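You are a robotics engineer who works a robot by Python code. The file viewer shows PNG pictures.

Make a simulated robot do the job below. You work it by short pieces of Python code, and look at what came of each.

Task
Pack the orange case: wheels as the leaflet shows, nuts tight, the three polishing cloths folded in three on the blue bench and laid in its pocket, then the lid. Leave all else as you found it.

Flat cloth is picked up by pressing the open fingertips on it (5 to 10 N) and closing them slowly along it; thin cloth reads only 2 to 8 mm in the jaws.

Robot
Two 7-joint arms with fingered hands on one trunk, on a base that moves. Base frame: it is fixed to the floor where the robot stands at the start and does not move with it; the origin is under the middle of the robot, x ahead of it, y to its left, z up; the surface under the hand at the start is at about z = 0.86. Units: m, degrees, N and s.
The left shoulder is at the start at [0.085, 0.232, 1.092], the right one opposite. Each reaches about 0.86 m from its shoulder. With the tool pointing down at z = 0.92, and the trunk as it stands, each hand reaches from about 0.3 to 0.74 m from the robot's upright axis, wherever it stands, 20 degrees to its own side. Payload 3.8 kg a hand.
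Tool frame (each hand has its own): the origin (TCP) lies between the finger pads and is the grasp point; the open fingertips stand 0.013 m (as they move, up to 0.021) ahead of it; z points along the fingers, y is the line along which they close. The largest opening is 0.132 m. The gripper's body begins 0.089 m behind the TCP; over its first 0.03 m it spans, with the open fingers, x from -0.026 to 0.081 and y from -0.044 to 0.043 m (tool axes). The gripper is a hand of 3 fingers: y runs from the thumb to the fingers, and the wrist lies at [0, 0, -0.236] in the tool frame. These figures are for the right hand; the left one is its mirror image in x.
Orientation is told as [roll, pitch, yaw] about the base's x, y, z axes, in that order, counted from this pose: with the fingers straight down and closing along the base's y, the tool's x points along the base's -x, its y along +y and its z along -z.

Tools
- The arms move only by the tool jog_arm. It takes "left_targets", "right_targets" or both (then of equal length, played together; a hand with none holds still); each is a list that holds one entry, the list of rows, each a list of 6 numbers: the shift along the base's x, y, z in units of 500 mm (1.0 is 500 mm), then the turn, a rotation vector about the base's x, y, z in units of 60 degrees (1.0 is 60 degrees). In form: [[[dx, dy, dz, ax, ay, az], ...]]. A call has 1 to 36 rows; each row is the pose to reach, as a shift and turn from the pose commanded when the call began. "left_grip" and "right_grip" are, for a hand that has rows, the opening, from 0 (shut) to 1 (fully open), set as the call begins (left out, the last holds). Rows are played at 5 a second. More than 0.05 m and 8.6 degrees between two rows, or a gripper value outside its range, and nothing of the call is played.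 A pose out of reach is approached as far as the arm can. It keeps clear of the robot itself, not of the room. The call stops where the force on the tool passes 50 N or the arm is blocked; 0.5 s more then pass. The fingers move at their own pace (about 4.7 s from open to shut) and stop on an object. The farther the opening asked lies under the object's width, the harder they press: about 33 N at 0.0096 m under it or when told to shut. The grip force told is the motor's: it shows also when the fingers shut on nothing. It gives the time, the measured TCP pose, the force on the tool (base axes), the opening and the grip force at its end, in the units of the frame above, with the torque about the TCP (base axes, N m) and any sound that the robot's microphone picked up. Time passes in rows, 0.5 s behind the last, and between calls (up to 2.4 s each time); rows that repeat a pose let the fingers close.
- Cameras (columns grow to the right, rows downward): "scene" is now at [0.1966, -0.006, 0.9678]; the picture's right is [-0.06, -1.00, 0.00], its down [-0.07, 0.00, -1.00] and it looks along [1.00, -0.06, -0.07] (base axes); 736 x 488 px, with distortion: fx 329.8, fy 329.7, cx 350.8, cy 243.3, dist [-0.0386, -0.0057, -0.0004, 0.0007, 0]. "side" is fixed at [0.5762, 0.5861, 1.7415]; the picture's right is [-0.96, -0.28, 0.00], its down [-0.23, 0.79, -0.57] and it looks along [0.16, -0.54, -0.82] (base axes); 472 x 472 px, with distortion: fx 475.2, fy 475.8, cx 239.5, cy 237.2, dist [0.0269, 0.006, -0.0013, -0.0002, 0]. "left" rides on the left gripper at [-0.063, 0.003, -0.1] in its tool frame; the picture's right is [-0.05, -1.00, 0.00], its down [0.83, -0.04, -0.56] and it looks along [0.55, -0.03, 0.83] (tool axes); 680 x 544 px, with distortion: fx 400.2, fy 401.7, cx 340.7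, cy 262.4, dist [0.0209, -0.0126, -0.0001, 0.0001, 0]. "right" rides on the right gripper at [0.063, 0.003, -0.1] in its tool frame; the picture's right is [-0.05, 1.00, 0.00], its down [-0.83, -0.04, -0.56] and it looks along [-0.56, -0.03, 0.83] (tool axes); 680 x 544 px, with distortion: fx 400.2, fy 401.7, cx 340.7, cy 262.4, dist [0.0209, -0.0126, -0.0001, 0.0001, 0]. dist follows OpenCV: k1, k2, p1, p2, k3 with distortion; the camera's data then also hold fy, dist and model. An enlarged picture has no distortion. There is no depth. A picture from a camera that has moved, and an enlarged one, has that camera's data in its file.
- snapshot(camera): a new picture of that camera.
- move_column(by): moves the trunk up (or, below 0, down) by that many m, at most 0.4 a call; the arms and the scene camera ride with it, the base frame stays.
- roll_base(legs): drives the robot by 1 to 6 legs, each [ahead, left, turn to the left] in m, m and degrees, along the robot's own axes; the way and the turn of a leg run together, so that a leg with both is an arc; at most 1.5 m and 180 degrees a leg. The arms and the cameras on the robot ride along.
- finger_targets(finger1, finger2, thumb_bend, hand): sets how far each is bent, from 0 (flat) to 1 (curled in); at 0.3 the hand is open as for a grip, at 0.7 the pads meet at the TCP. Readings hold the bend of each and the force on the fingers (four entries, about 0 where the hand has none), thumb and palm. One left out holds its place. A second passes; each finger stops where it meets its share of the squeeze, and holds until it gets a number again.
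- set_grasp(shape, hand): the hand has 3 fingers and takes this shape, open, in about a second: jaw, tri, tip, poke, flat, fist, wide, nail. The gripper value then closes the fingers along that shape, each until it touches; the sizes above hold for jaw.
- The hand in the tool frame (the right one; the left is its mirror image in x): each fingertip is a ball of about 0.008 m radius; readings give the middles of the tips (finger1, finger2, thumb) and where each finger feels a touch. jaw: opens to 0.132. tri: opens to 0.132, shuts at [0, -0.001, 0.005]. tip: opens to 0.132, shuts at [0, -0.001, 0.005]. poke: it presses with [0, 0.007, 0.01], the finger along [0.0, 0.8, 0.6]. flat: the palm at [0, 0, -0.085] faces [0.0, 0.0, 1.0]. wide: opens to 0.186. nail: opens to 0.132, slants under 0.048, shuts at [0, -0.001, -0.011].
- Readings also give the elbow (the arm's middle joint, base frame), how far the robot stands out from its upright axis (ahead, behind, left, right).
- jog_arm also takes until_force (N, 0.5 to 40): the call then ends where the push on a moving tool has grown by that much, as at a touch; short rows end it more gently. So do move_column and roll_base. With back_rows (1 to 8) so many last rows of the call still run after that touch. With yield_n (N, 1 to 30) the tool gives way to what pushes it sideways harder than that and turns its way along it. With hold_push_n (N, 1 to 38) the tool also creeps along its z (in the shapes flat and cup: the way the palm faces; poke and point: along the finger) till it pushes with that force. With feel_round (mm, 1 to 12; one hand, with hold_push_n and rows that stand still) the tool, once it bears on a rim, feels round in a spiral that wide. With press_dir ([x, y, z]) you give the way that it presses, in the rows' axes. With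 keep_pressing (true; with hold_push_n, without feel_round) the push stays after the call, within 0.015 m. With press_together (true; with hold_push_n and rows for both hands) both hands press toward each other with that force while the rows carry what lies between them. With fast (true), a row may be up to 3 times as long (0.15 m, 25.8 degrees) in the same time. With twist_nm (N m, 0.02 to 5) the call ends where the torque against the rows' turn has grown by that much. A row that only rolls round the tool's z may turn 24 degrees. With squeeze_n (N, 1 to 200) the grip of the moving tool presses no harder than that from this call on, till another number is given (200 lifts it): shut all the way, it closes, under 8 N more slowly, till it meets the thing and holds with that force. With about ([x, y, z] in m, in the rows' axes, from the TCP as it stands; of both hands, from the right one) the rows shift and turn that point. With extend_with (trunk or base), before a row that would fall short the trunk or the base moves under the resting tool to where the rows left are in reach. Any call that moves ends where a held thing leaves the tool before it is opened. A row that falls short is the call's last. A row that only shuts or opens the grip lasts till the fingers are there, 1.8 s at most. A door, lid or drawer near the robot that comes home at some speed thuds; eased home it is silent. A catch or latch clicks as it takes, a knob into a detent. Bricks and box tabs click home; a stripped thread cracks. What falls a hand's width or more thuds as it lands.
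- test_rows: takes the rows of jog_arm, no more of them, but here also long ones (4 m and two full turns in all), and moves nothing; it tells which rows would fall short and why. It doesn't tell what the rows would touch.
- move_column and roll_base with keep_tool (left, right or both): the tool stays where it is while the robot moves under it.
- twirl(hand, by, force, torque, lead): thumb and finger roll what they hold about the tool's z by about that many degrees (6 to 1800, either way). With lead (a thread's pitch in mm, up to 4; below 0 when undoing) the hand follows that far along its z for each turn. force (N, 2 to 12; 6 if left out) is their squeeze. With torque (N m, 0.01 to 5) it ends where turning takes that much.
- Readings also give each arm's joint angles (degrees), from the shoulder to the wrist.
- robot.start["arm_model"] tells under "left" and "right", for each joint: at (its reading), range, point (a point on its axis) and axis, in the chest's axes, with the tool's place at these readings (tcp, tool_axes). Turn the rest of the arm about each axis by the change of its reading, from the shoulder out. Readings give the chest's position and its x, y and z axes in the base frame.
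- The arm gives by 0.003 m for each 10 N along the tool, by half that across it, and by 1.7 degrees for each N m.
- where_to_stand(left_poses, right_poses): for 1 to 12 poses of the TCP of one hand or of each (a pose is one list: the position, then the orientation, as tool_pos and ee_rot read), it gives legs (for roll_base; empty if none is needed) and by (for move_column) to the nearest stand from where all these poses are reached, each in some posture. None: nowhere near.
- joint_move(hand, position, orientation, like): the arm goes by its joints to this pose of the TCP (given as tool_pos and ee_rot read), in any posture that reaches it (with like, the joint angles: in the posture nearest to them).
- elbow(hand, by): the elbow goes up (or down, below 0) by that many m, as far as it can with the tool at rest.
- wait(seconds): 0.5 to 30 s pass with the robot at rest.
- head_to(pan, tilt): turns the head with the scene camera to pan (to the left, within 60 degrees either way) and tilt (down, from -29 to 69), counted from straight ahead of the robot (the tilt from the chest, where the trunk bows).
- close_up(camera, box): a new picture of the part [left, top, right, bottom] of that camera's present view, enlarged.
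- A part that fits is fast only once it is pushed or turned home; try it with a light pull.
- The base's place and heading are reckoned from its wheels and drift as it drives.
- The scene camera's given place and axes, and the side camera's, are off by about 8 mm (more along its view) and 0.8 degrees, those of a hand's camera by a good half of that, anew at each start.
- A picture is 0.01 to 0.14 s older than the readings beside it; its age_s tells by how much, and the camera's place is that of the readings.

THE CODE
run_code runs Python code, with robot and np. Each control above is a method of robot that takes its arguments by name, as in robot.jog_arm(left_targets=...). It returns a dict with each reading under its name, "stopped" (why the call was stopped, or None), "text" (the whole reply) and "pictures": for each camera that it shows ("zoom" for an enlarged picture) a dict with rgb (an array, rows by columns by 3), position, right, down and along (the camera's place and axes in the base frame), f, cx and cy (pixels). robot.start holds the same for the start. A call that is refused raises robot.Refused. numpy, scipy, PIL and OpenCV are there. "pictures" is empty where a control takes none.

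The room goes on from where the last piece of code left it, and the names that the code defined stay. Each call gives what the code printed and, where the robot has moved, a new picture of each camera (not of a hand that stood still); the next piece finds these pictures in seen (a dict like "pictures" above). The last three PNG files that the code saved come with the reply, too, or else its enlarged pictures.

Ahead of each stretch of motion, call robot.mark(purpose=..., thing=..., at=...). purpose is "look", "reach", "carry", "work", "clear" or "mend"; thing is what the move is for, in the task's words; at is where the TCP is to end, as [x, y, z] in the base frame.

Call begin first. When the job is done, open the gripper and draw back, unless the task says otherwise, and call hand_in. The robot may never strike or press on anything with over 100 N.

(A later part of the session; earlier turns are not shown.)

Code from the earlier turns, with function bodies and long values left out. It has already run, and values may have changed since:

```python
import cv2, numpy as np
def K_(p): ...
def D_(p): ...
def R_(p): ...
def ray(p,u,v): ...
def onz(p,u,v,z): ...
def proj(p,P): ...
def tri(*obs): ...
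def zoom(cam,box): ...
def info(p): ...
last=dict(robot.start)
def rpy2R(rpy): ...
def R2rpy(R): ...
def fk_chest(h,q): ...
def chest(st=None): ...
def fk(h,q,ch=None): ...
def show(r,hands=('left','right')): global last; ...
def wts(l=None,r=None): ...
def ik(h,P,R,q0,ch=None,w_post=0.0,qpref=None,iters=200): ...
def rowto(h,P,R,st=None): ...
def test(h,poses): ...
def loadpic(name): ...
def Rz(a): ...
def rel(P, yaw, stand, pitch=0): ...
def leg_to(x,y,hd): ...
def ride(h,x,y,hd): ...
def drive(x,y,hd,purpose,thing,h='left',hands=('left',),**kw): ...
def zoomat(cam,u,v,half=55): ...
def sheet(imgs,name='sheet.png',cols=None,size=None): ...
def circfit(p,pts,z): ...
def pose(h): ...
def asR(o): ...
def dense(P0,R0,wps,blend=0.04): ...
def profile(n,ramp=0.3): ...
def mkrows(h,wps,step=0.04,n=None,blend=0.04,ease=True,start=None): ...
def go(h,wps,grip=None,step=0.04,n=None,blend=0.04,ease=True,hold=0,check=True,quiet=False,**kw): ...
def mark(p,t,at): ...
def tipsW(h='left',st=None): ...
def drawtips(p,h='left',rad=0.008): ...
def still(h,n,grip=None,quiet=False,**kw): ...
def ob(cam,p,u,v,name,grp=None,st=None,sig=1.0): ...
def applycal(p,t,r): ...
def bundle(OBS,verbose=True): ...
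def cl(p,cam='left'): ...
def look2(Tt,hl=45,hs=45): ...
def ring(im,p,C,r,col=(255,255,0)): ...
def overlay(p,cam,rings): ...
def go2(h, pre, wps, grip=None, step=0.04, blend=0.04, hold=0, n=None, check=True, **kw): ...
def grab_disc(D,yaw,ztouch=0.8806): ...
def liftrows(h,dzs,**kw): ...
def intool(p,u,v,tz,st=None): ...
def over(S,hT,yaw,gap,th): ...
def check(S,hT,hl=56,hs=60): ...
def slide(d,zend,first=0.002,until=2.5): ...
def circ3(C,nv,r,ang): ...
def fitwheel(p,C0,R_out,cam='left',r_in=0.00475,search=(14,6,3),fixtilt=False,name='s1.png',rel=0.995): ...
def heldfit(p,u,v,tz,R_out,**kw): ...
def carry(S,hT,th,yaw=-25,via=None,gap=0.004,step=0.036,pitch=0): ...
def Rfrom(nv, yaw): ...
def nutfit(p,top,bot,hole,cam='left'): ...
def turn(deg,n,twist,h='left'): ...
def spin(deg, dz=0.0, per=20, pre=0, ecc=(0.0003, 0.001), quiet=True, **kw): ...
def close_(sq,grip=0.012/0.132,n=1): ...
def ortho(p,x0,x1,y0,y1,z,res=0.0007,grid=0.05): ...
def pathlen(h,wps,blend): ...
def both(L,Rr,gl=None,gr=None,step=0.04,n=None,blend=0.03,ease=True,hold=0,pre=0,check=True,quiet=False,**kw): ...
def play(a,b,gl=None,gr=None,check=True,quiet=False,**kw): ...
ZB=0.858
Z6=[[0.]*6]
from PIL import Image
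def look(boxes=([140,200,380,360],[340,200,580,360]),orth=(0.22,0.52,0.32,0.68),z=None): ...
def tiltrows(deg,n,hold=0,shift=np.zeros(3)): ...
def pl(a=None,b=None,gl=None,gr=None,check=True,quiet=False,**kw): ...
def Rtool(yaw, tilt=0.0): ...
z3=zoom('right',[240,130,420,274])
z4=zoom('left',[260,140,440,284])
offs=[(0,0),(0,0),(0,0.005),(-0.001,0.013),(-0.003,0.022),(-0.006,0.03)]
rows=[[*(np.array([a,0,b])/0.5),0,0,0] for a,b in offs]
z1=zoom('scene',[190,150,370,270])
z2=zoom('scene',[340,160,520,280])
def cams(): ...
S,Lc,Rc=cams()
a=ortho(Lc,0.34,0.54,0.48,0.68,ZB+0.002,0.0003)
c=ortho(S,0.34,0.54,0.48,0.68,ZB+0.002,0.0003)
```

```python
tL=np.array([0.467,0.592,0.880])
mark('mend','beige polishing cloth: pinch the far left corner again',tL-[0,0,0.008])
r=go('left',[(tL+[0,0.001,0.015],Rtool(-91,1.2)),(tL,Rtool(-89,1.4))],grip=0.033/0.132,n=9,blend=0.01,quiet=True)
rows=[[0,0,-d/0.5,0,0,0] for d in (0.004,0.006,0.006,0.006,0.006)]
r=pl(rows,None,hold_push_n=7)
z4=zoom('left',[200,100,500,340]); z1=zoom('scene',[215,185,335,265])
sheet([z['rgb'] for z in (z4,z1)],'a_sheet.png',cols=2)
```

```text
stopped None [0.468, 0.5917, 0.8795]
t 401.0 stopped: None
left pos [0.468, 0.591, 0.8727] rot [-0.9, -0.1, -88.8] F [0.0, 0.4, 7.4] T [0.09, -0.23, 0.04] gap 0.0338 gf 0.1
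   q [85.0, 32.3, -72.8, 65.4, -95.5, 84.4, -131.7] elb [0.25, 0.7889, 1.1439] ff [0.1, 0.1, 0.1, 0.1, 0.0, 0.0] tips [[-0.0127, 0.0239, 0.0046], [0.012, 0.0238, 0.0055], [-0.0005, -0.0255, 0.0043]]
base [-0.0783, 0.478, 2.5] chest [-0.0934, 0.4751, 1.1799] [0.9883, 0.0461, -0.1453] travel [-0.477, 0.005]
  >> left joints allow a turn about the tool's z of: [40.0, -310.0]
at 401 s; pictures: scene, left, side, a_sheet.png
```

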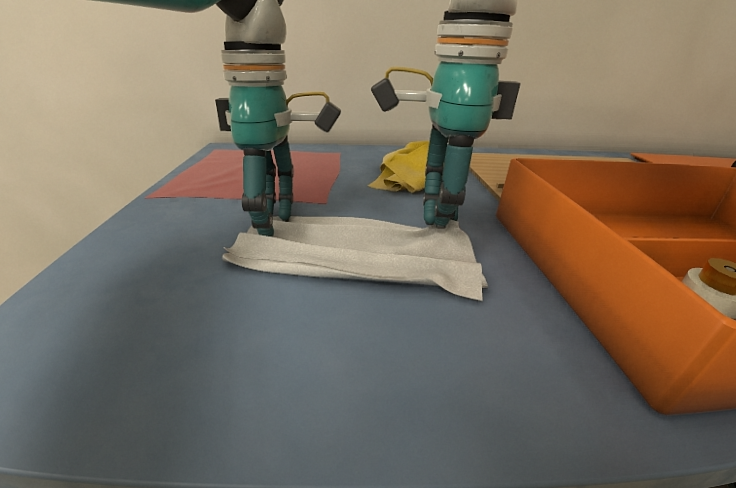

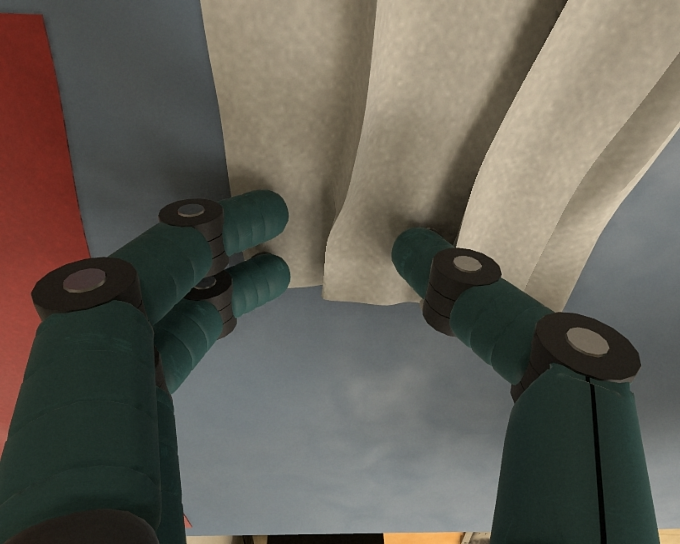

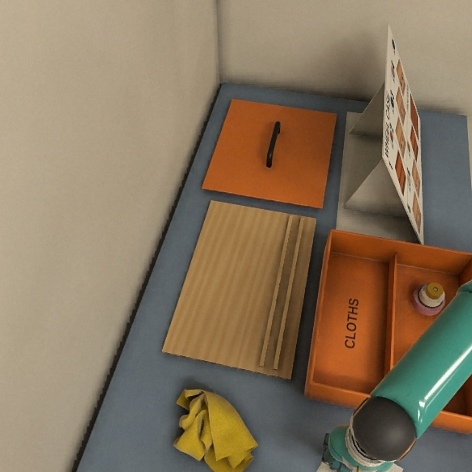

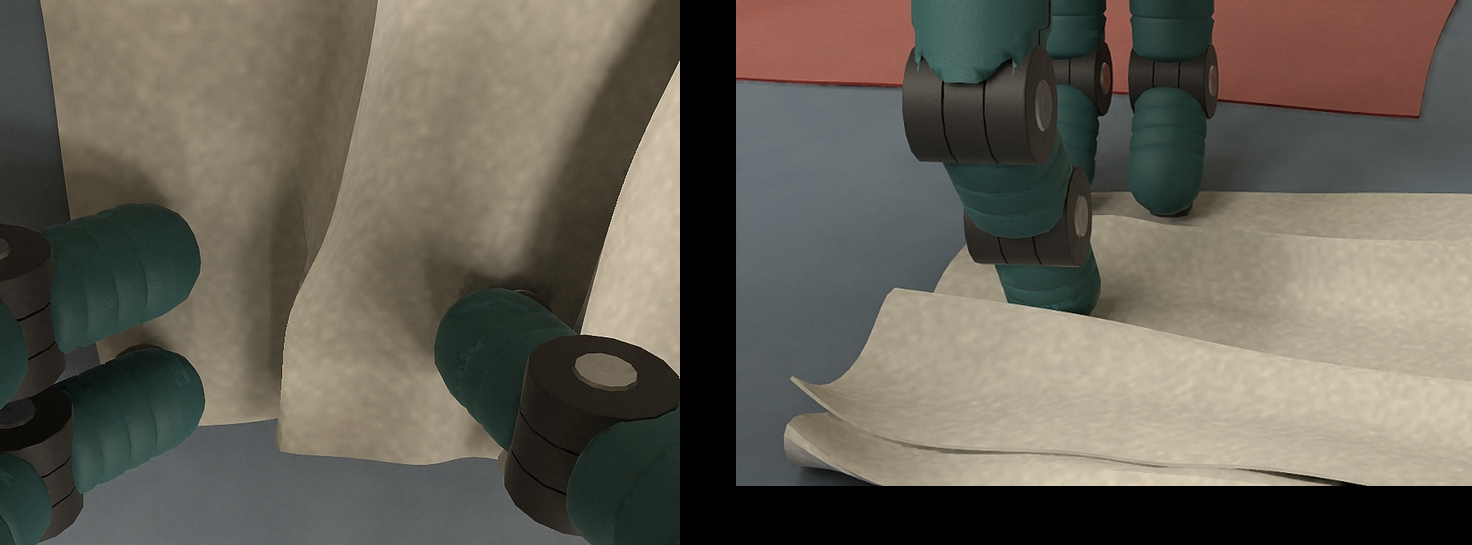

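```python
r=pl(tiltrows(-0.3,2,4),None,0.012/0.132,None,hold_push_n=7,squeeze_n=7)
z4=zoom('left',[240,130,460,306]); z1=zoom('scene',[225,195,315,255])
sheet([z['rgb'] for z in (z4,z1)],'a_sheet.png',cols=2)
```

```text
t 402.7 stopped: None
left pos [0.4676, 0.5909, 0.8711] rot [-1.2, -0.1, -88.9] F [0.4, -0.3, 4.2] T [0.05, -0.09, 0.02] gap 0.011 gf 2.5
   q [84.9, 32.2, -72.8, 65.2, -95.4, 84.5, -131.9] elb [0.25, 0.7881, 1.1432] ff [0.0, 0.1, 0.1, 0.0, 0.0, 0.1] tips [[-0.012, 0.0104, 0.0031], [0.012, 0.0097, 0.0035], [-0.0003, -0.0092, 0.0017]]
base [-0.0783, 0.478, 2.5] chest [-0.0932, 0.475, 1.1799] [0.9883, 0.046, -0.1455] travel [-0.477, 0.005]
  >> left joints allow a turn about the tool's z of: [40.0, -310.0]
at 403 s; pictures: scene, left, side, a_sheet.png
```

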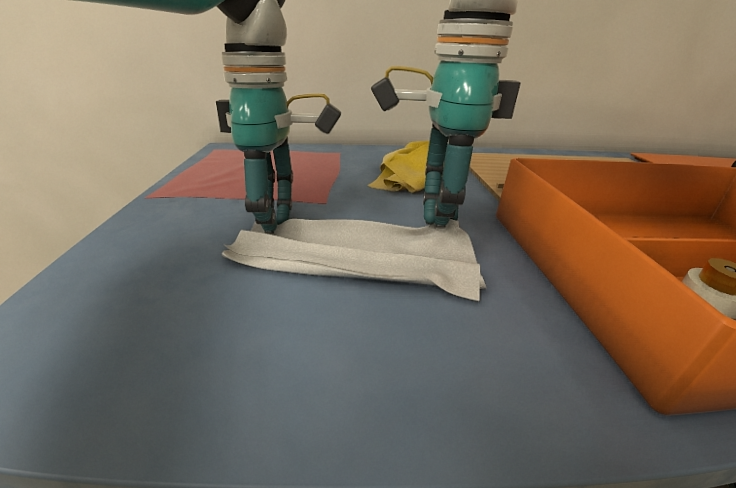

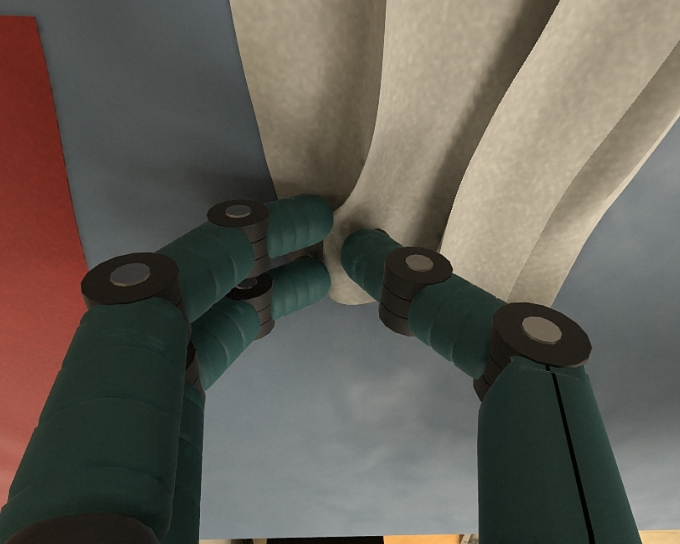

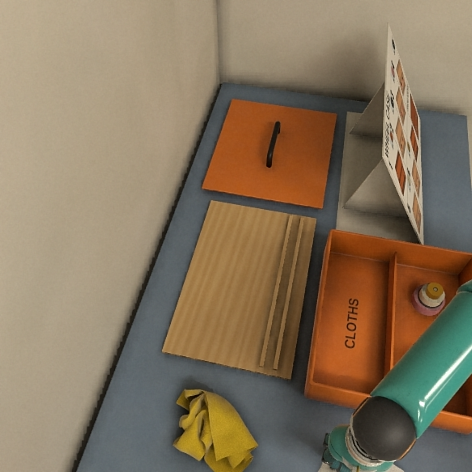

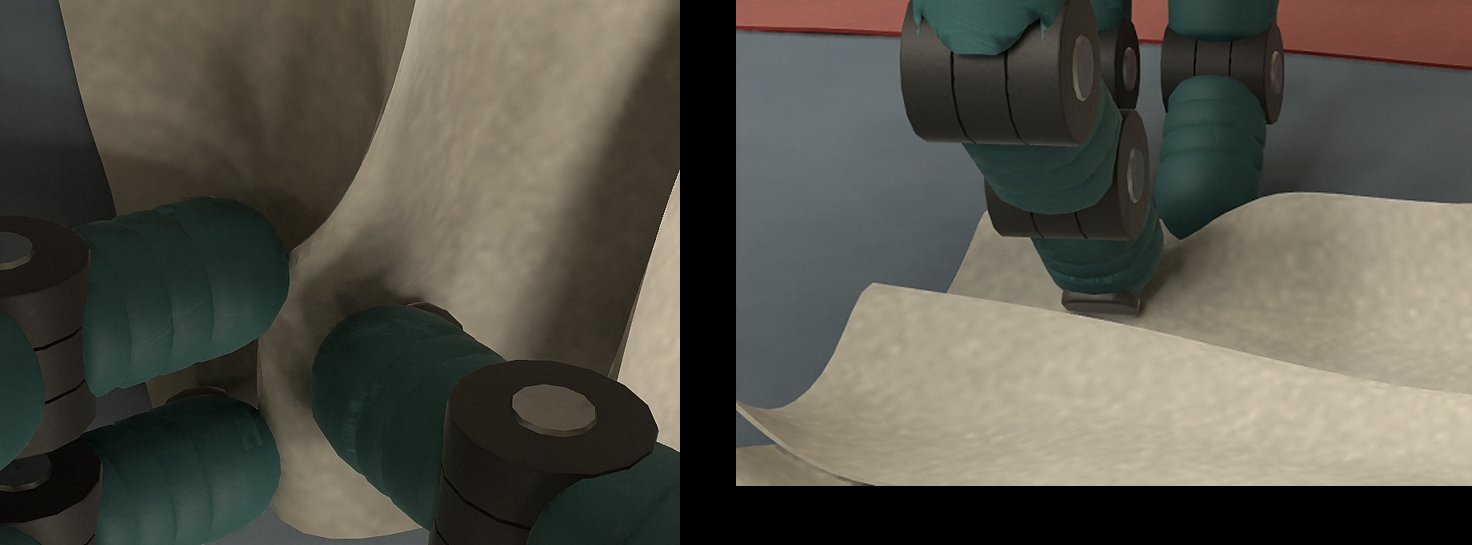

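```python
r=pl(Z6*6,None,0,None,hold_push_n=8,squeeze_n=7)
z4=zoom('left',[240,130,460,306]); z1=zoom('scene',[225,195,315,255])
sheet([z['rgb'] for z in (z4,z1)],'a_sheet.png',cols=2)
```

```text
t 404.3 stopped: None
left pos [0.4679, 0.591, 0.8709] rot [-0.9, 0.2, -88.9] F [1.0, -0.7, 7.7] T [0.09, -0.08, 0.02] gap 0.0055 gf 7.2
   q [85.0, 32.1, -73.0, 65.3, -95.7, 84.4, -131.6] elb [0.25, 0.7881, 1.1432] ff [0.0, 0.1, 0.0, 0.0, 0.0, 0.0] tips [[-0.012, 0.0056, 0.003], [0.0115, 0.008, 0.0034], [0.0002, -0.0064, 0.0019]]
base [-0.0783, 0.478, 2.5] chest [-0.0933, 0.4749, 1.1799] [0.9883, 0.0461, -0.1452] travel [-0.477, 0.005]
  >> left joints allow a turn about the tool's z of: [40.0, -310.0]
at 404 s; pictures: scene, left, side, a_sheet.png
```

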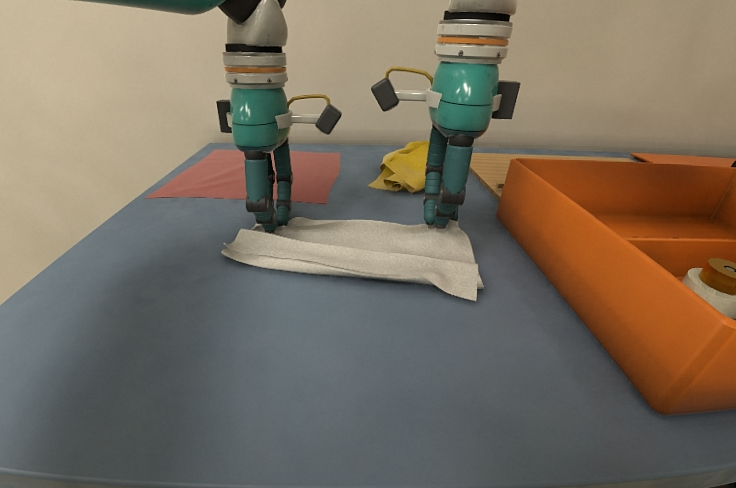

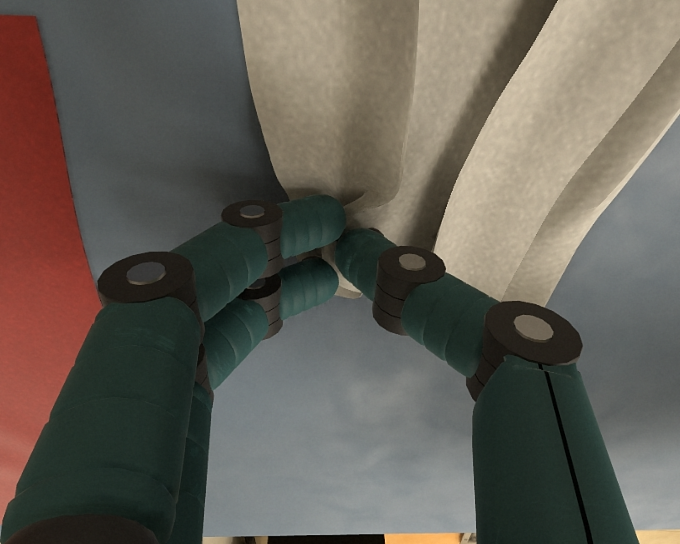

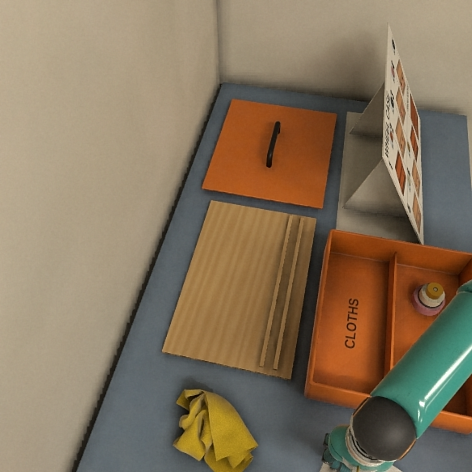

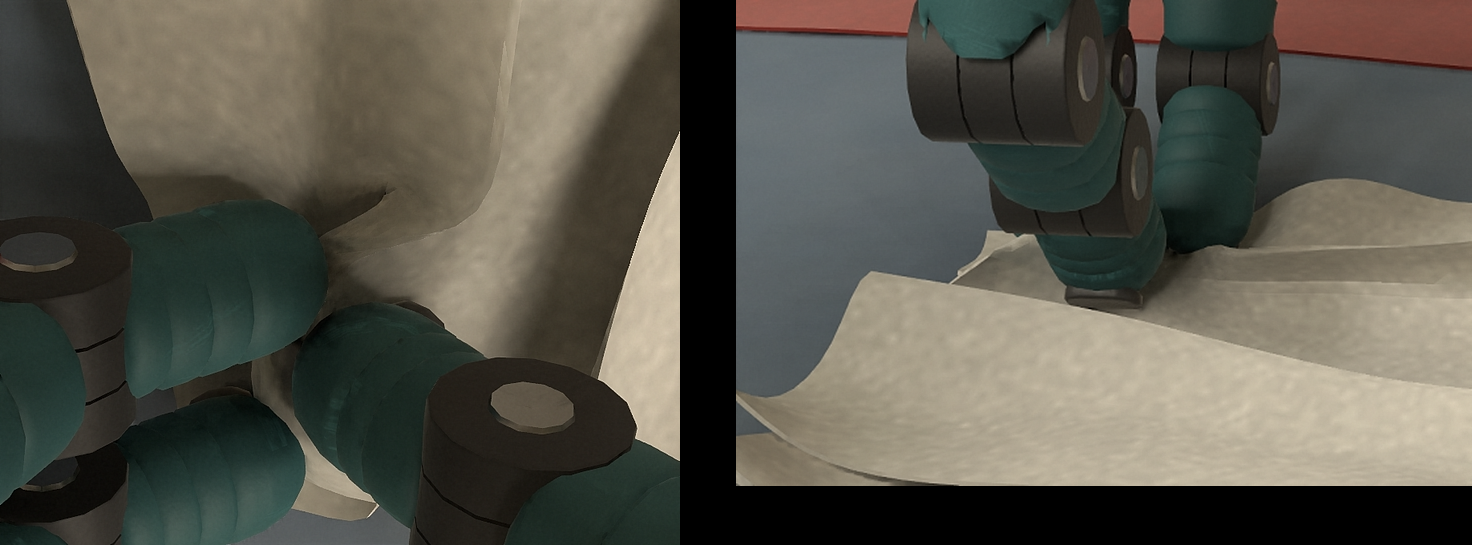

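```python
ca=np.radians(3.5); ex=np.array([np.cos(ca),np.sin(ca),0]); ey=np.array([-np.sin(ca),np.cos(ca),0])
def pair(c,half,yaw=-86.5,dzR=-0.002,tilt=0.0):
    c=np.array(c,float); a=np.radians(yaw+90); e=np.array([-np.sin(a),np.cos(a),0])
    return (c+e*half,Rtool(yaw,tilt)),(c-e*half+[0,0,dzR],Rtool(yaw,tilt))
w=[pair([0.452,0.495,0.925],0.097,-93),pair([0.40,0.497,1.01],0.099,-89),pair([0.335,0.50,1.10],0.100,-86.5)]
L=[(np.array([0.468,0.591,0.885]),None)]+[a for a,b in w]; Rr=[(np.array(last['right_tool_pos'])+[0,0,0.003],None)]+[b for a,b in w]
mark('mend','beige polishing cloth: lift it by the far edge so that it hangs out',L[-1][0])
r=both(L,Rr,gl=0,gr=0,step=0.025,blend=0.03,squeeze_n=16)
```

```text
t 407.7 stopped: None
left pos [0.328, 0.6008, 1.0961] rot [-0.2, -0.3, -86.6] F [-0.2, -0.3, 0.0] T [0.04, -0.05, 0.01] gap 0.0015 gf 16.1
   q [101.3, 54.1, -63.8, 104.4, -74.3, 99.9, -104.6] elb [0.2112, 0.87, 1.272] ff [0.0, 0.1, 0.0, 0.1, 0.0, 0.1] tips [[-0.0116, 0.0021, 0.0021], [0.0126, 0.0077, 0.0035], [-0.0002, -0.0039, -0.0002]]
right pos [0.3412, 0.4006, 1.0985] rot [-0.1, 0.3, -86.5] F [0.2, 0.2, 0.0] T [-0.04, 0.03, -0.02] gap 0.0 gf 16.2
   q [107.9, 54.1, -72.3, 102.6, 109.2, -94.5, 72.4] elb [0.2423, 0.1191, 1.301] ff [0.1, 0.1, 0.0, 0.0, 0.1, 0.0] tips [[0.0125, -0.0015, 0.0029], [-0.012, 0.0062, 0.0056], [0.0001, -0.0043, 0.0038]]
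base [-0.0783, 0.478, 2.5] chest [-0.0934, 0.4751, 1.1803] [0.9886, 0.0461, -0.1434] travel [-0.477, 0.005]
  >> left joints allow a turn about the tool's z of: [70.0, -310.0]
  >> right joints allow a turn about the tool's z of: [100.0, -250.0]
at 408 s; pictures: scene, right, left, side
```

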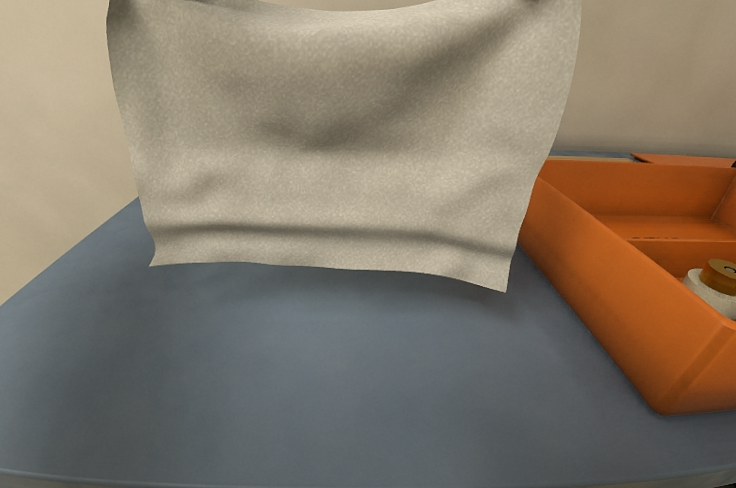

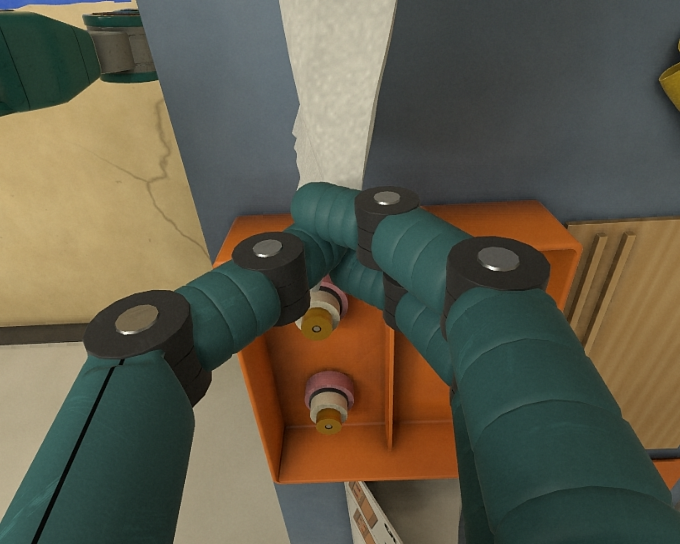

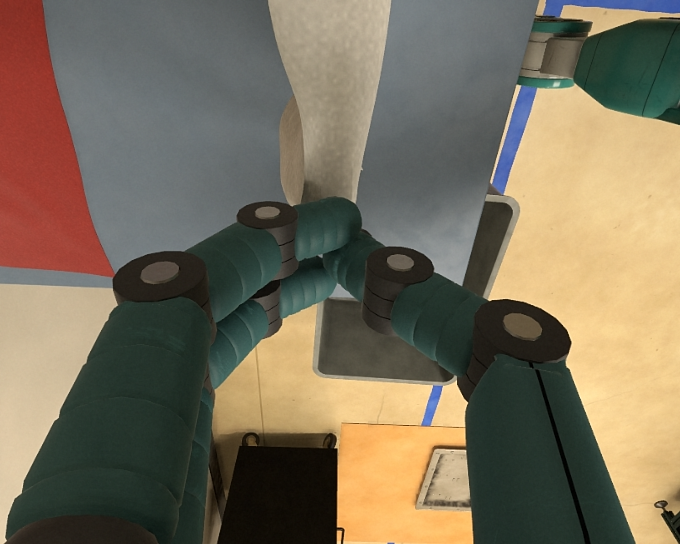

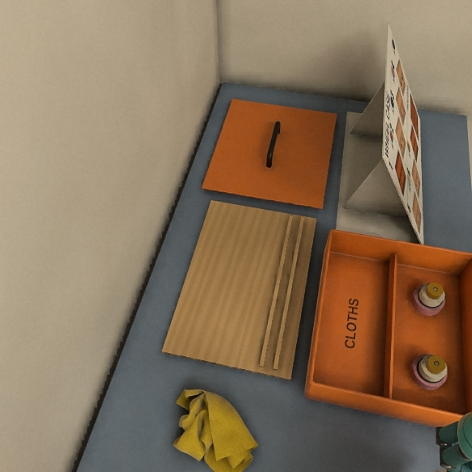

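```python
w=[pair([0.27,0.497,1.098],0.1015),pair([0.245,0.495,1.088],0.102),pair([0.275,0.497,1.062],0.102),pair([0.325,0.50,1.022],0.102),pair([0.39,0.504,0.955],0.102),pair([0.445,0.507,0.90],0.102),pair([0.466,0.508,0.883],0.102)]
L=[a for a,b in w]; Rr=[(b[0]+[0,0,0.004 if i<5 else 0],b[1]) for i,(a,b) in enumerate(w)]
mark('mend','beige polishing cloth: lay it flat on the blue bench',L[-1][0])
r=both(L,Rr,step=0.02,blend=0.02)
p=look(boxes=([100,180,380,366],[340,180,620,366]),orth=(0.20,0.56,0.32,0.68))
```

```text
t 414.3 stopped: None
left pos [0.4601, 0.6097, 0.8826] rot [0.3, 0.3, -86.4] F [-0.3, -0.4, 0.4] T [0.06, -0.06, 0.02] gap 0.0015 gf 16.1
   q [86.0, 37.5, -75.2, 72.3, -94.0, 82.9, -126.9] elb [0.245, 0.8139, 1.1569] ff [0.0, 0.1, 0.0, 0.0, 0.1, 0.0] tips [[-0.0116, 0.0021, 0.0021], [0.0126, 0.0077, 0.0035], [-0.0002, -0.0039, -0.0002]]
right pos [0.4718, 0.4062, 0.8812] rot [0.1, -0.2, -86.3] F [0.1, 0.1, 0.2] T [-0.02, 0.02, -0.01] gap 0.0 gf 15.7
   q [90.6, 35.8, -82.8, 69.9, 91.8, -78.6, 51.3] elb [0.2799, 0.185, 1.1762] ff [0.0, 0.1, 0.0, 0.0, 0.1, 0.0] tips [[0.0125, -0.0015, 0.0029], [-0.012, 0.0062, 0.0056], [0.0001, -0.0043, 0.0038]]
base [-0.0783, 0.478, 2.5] chest [-0.0929, 0.4751, 1.1799] [0.9882, 0.046, -0.1459] travel [-0.477, 0.005]
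  >> left joints allow a turn about the tool's z of: [40.0, -300.0]
  >> right joints allow a turn about the tool's z of: [120.0, -220.0]
at 414 s; pictures: scene, right, left, side, a_sheet.png, a_ortho.png
```

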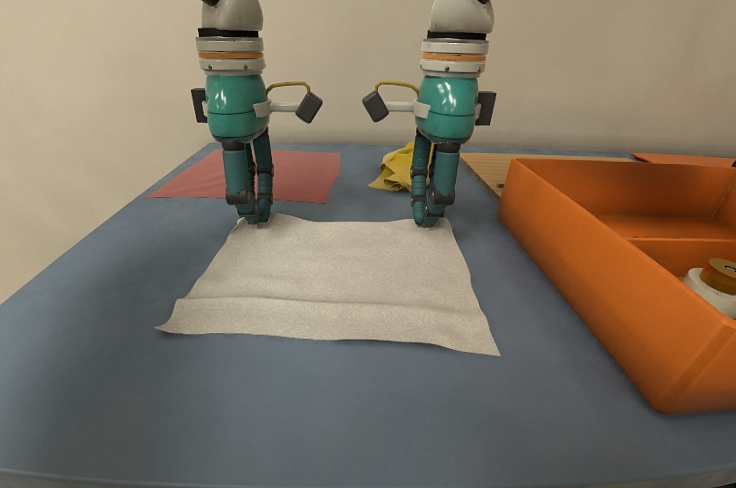

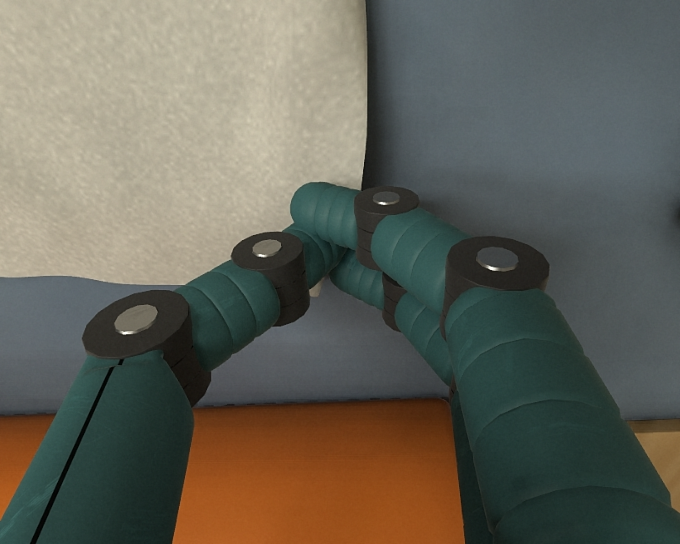

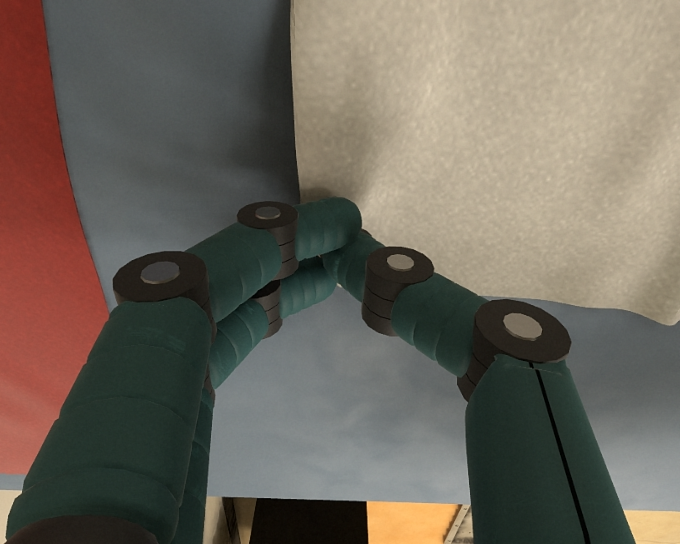

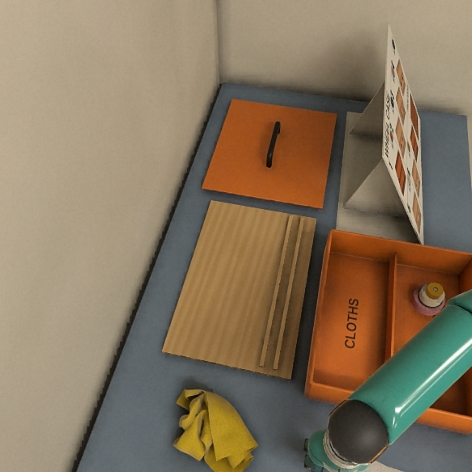

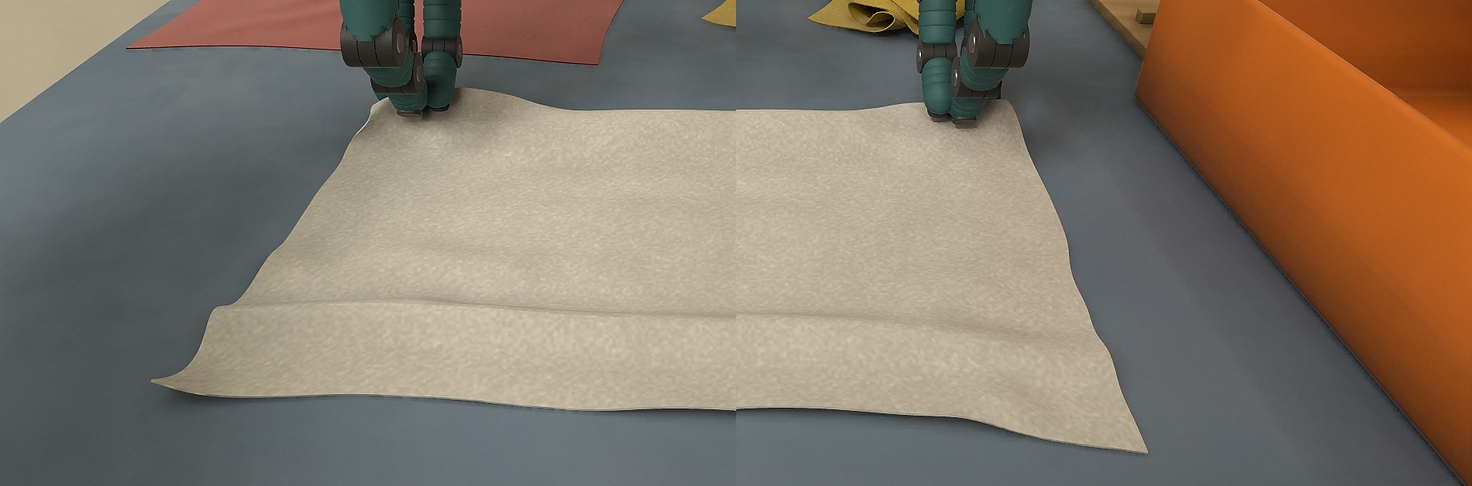

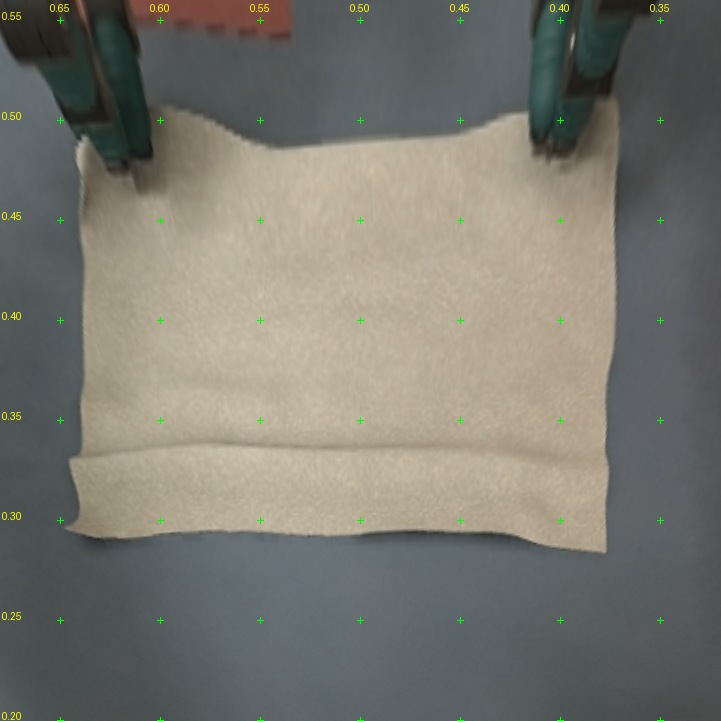

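```python
pL=np.array(last['left_tool_pos']); pR=np.array(last['right_tool_pos'])
mark('clear','beige polishing cloth: let go of the far edge',pL+[0,0,0.02])
rows=[[0,0,d/0.5,0,0,0] for d in (0,0,0,0,0.002,0.006,0.012,0.018)]
r=pl(rows,rows,0.05/0.132,0.05/0.132,quiet=True)
S,Lc,Rc=cams()
a=ortho(Lc,0.32,0.55,0.45,0.68,ZB+0.001,0.0004); b=ortho(Rc,0.32,0.55,0.32,0.55,ZB+0.001,0.0004); c=ortho(S,0.25,0.55,0.32,0.68,ZB+0.001,0.0004)
sheet([a,b],'a_sheet.png'); Image.fromarray(c).save('a_ortho.png')
```

```text
t 417.1 stopped: None
left pos [0.4605, 0.6099, 0.9006] rot [-0.2, 0.3, -86.4] F [-0.5, -0.7, 0.3] T [0.1, -0.1, 0.01] gap 0.0498 gf 0.0
   q [87.4, 37.9, -74.5, 72.2, -92.6, 84.8, -127.1] elb [0.2458, 0.8141, 1.167] ff [0.0, 0.0, 0.0, 0.0, 0.1, 0.0] tips [[-0.0122, 0.0328, 0.0051], [0.0119, 0.0333, 0.0054], [-0.0002, -0.0335, 0.0035]]
right pos [0.4726, 0.4066, 0.8998] rot [0.1, -0.2, -86.3] F [0.0, 0.0, 0.0] T [-0.01, -0.01, -0.02] gap 0.0503 gf 0.0
   q [91.9, 36.6, -81.8, 70.5, 92.6, -80.3, 51.4] elb [0.2801, 0.1837, 1.185] ff [0.0, 0.0, 0.1, 0.0, 0.2, 0.0] tips [[0.0127, 0.0335, 0.0053], [-0.0125, 0.0336, 0.0053], [-0.0001, -0.0344, 0.0031]]
base [-0.0783, 0.478, 2.5] chest [-0.093, 0.4751, 1.1799] [0.9882, 0.046, -0.1458] travel [-0.477, 0.005]
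  >> left joints allow a turn about the tool's z of: [40.0, -300.0]
  >> right joints allow a turn about the tool's z of: [120.0, -220.0]
at 417 s; pictures: scene, right, left, side, a_sheet.png, a_ortho.png
```

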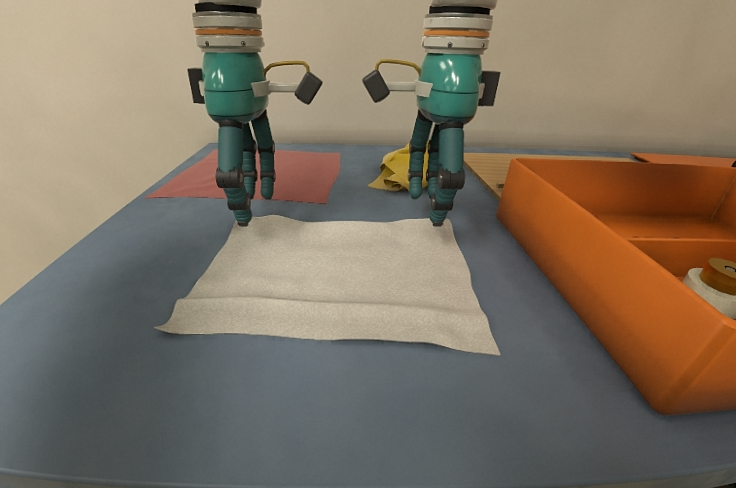

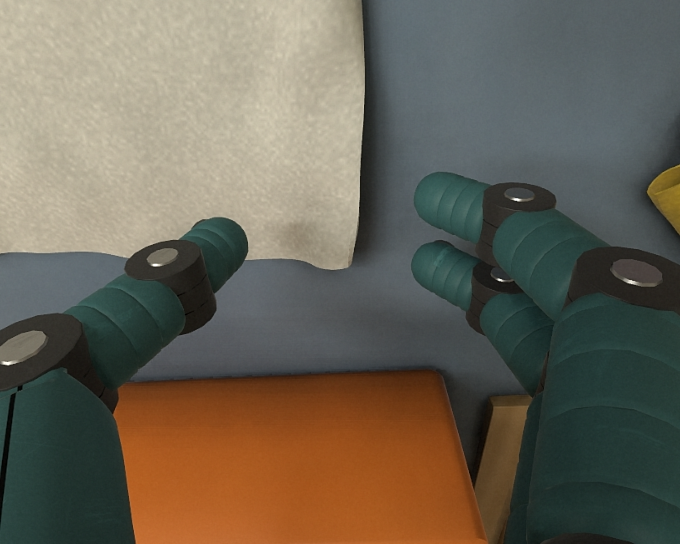

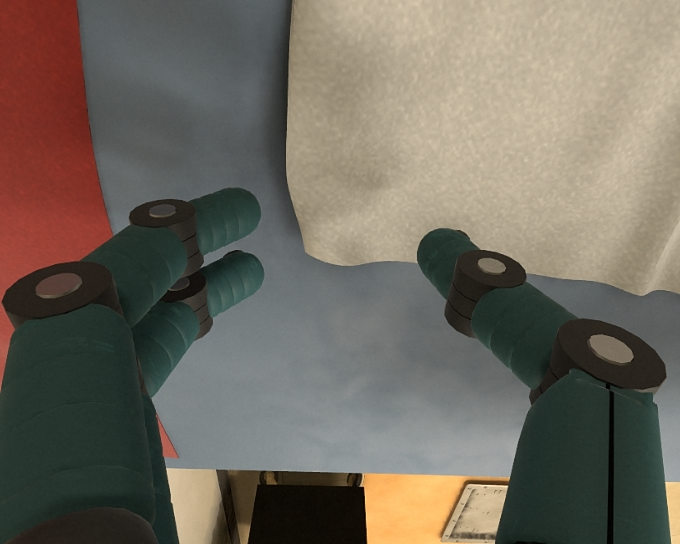

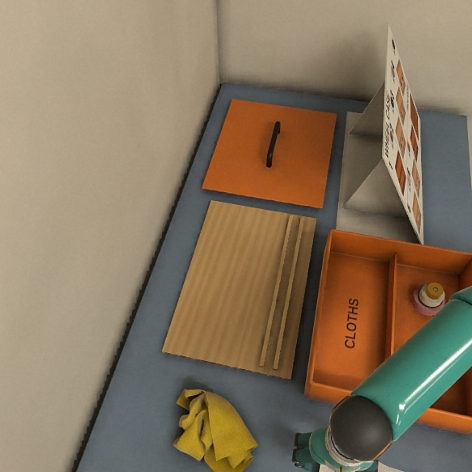

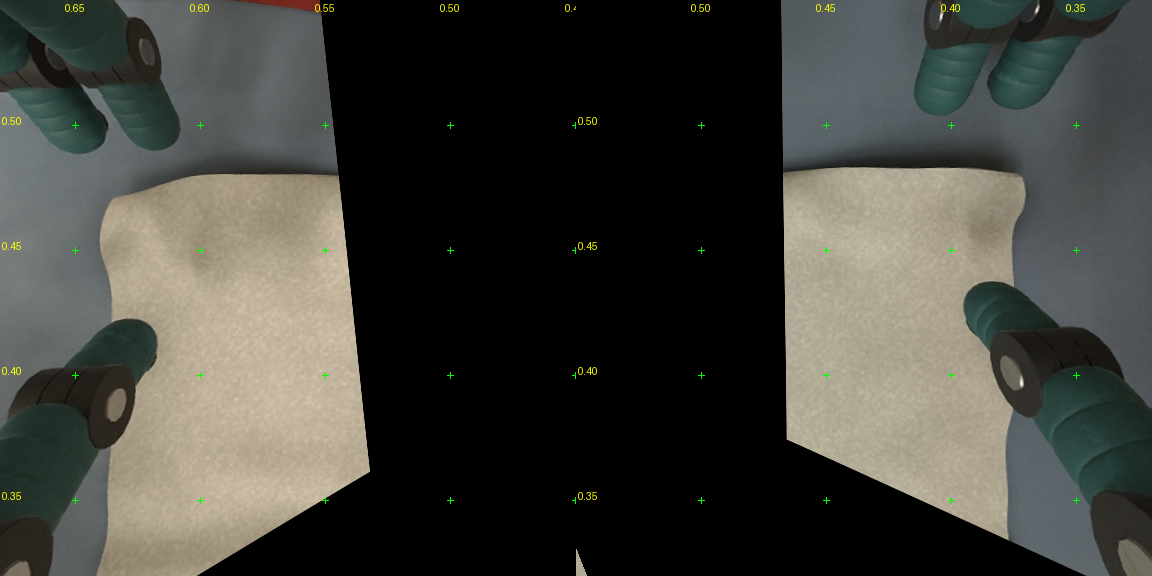

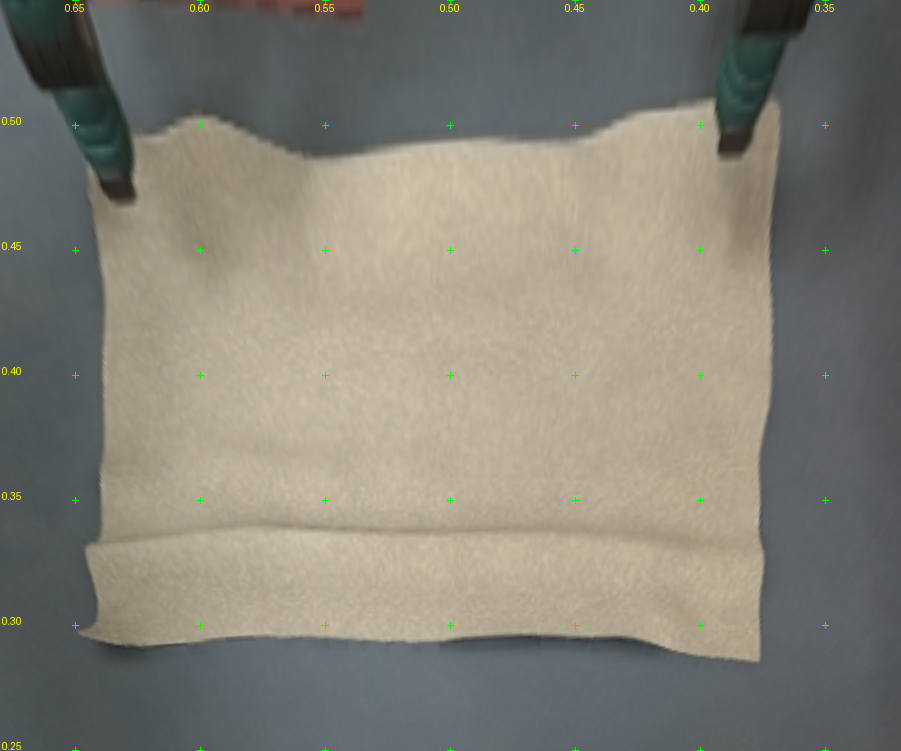

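```python
tL=np.array([0.3715,0.607,0.879]); tR=np.array([0.370,0.407,0.877])
mark('reach','beige polishing cloth: its near third line',tL-[0,0,0.007])
r=both([(tL+[0.016,0,0.021],Rtool(-89.5,-0.3)),(tL,Rtool(-90.5,-0.4))],[(tR+[0.016,0,0.022],Rtool(-89.5,-0.5)),(tR,Rtool(-90.5,-0.7))],step=0.025,blend=0.014,quiet=True)
T0={h:np.array(last[h+'_torque']) for h in ('left','right')}; F0={h:np.array(last[h+'_wrist_force']) for h in ('left','right')}
rows=[[0,0,-d/0.5,0,0,0] for d in (0.004,0.006,0.006,0.006,0.006)]
r=pl(rows,rows,hold_push_n=7)
def bal(hs=('left','right')):
    for h in hs:
        T=np.array(last[h+'_torque'])-T0[h]; F=np.array(last[h+'_wrist_force'])-F0[h]
        P,R=np.array(last[h+'_tool_pos']),rpy2R(last[h+'_ee_rot'])
        ty=R[:,1]; tx=R[:,0]
        # centre of pressure, 0.012 below the TCP
        M=T-np.cross([0,0,-0.012],F)
        c=np.array([-M[1],M[0],0])/F[2]
        half=(last[h+'_fingertips'][0][1]-last[h+'_fingertips'][2][1])/2
        print(h,'Fz %.1f'%F[2],'cop along y %.4f (half span %.4f) share fingers %.2f'%(c@ty,half,0.5+0.5*(c@ty)/half),'cop x %.4f'%(c@tx))
bal()
```

```text
stopped None [0.3708, 0.6064, 0.8792] [0.3699, 0.4065, 0.8769] [-0.4, -0.5, 0.6] [0.4, 0.0, 0.2]
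t 420.3 stopped: None
left pos [0.3707, 0.6064, 0.8716] rot [0.5, -0.1, -90.7] F [-0.3, 1.5, 8.1] T [0.07, 0.11, -0.01] gap 0.0505 gf 0.0
   q [81.8, 46.2, -76.1, 97.8, -97.4, 81.5, -114.6] elb [0.2229, 0.8631, 1.1541] ff [0.0, 0.0, 0.0, 0.0, 5.4, 0.1] tips [[-0.0122, 0.0328, 0.0051], [0.0119, 0.0333, 0.0054], [-0.0002, -0.0335, 0.0035]]
right pos [0.3694, 0.407, 0.8693] rot [0.2, -0.1, -90.6] F [0.2, -1.7, 8.6] T [-0.01, 0.29, 0.04] gap 0.0503 gf 0.0
   q [88.2, 44.5, -84.5, 98.4, 86.5, -76.0, 75.8] elb [0.2668, 0.1359, 1.1791] ff [0.0, 0.0, 0.0, 0.1, 0.1, 0.0] tips [[0.0127, 0.0335, 0.0053], [-0.0125, 0.0336, 0.0053], [-0.0001, -0.0344, 0.0031]]
base [-0.0783, 0.478, 2.5] chest [-0.094, 0.4749, 1.1801] [0.9886, 0.046, -0.1432] travel [-0.477, 0.005]
  >> left_touch: [-, -, [-0.0004, -0.0378, 0.0147]]
  >> left joints allow a turn about the tool's z of: [50.0, -290.0]
  >> right joints allow a turn about the tool's z of: [90.0, -240.0]
left Fz 7.5 cop along y -0.0241 (half span 0.0331) share fingers 0.14 cop x -0.0062
right Fz 8.4 cop along y -0.0259 (half span 0.0340) share fingers 0.12 cop x 0.0033
at 420 s; pictures: scene, right, left, side
```

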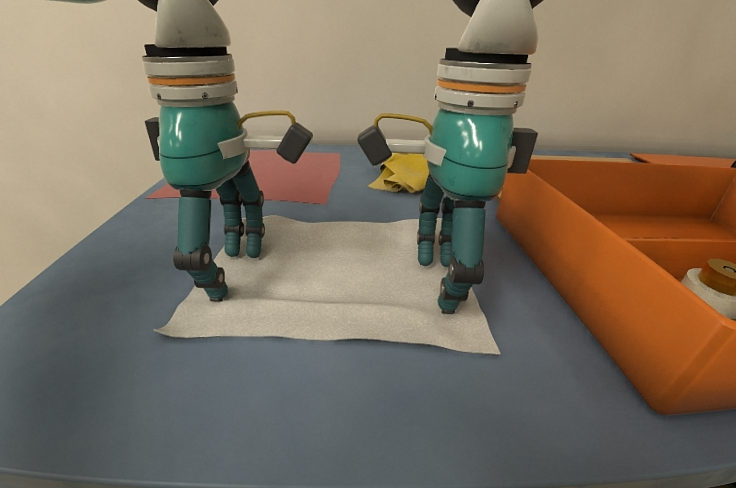

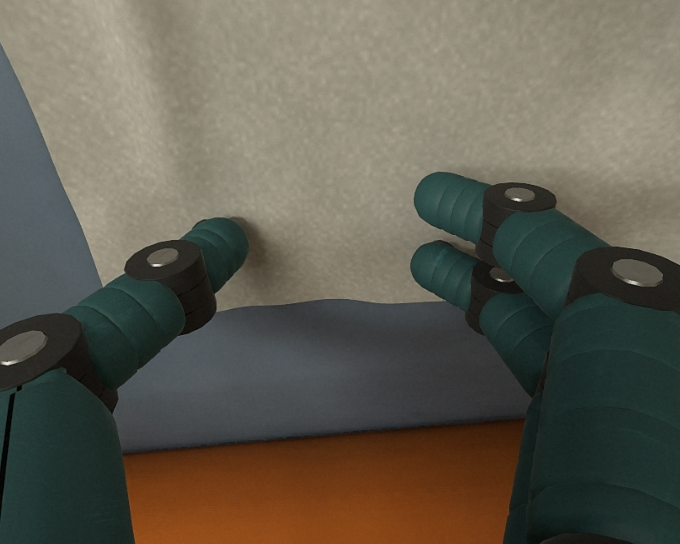

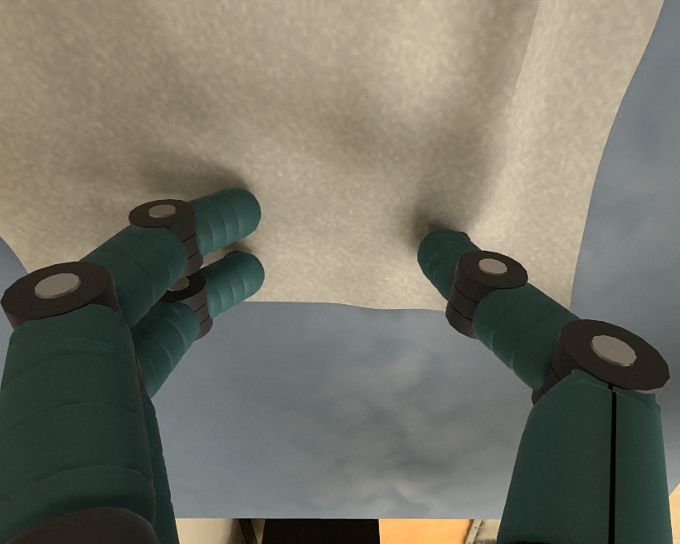

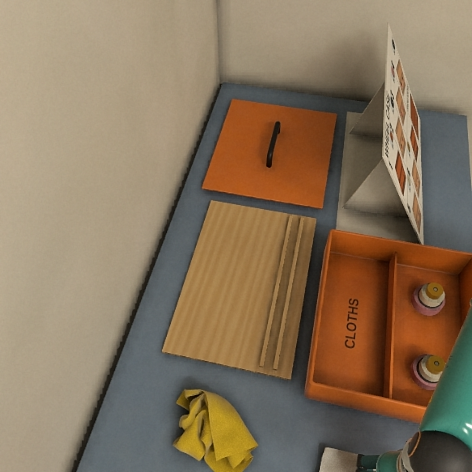

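```python
mark('work','beige polishing cloth: pinch up a ridge on the third line',last['left_tool_pos'])
r=pl(tiltrows(0.65,1,5),tiltrows(0.6,1,5),0.025/0.132,0.025/0.132,hold_push_n=7,squeeze_n=7)
bal()
z1=zoom('scene',[150,200,370,346]); z2=zoom('scene',[320,210,540,356])
sheet([z['rgb'] for z in (z1,z2)],'a_sheet.png',cols=2)
```

```text
t 422.1 stopped: None
left pos [0.3718, 0.6059, 0.8703] rot [0.3, -0.2, -90.8] F [0.0, -0.5, 9.4] T [0.05, -0.07, 0.02] gap 0.0203 gf 1.1
   q [81.7, 45.9, -76.1, 97.1, -97.2, 81.3, -115.2] elb [0.223, 0.862, 1.153] ff [0.0, 0.1, 0.0, 0.0, 3.7, 0.1] tips [[-0.0119, 0.015, 0.0042], [0.0119, 0.0147, 0.0042], [-0.0001, -0.0158, 0.003]]
right pos [0.3702, 0.4072, 0.8679] rot [0.2, 0.1, -90.5] F [-0.1, 0.1, 9.3] T [-0.05, 0.05, -0.02] gap 0.022 gf 1.0
   q [87.9, 44.3, -84.5, 98.0, 86.4, -75.8, 75.4] elb [0.2669, 0.1359, 1.1779] ff [0.0, 0.0, 0.0, 0.1, 0.0, 0.0] tips [[0.0126, 0.016, 0.0036], [-0.0122, 0.0158, 0.0035], [0.0, -0.0146, 0.0017]]
base [-0.0783, 0.478, 2.5] chest [-0.0943, 0.4748, 1.1802] [0.9888, 0.0461, -0.142] travel [-0.477, 0.005]
  >> left_touch: [-, -, [0.0009, -0.0167, 0.0133]]
  >> left joints allow a turn about the tool's z of: [50.0, -290.0]
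  >> right joints allow a turn about the tool's z of: [100.0, -240.0]
left Fz 8.8 cop along y -0.0005 (half span 0.0154) share fingers 0.48 cop x -0.0046
right Fz 9.1 cop along y 0.0029 (half span 0.0153) share fingers 0.59 cop x -0.0034
at 422 s; pictures: scene, right, left, side, a_sheet.png
```

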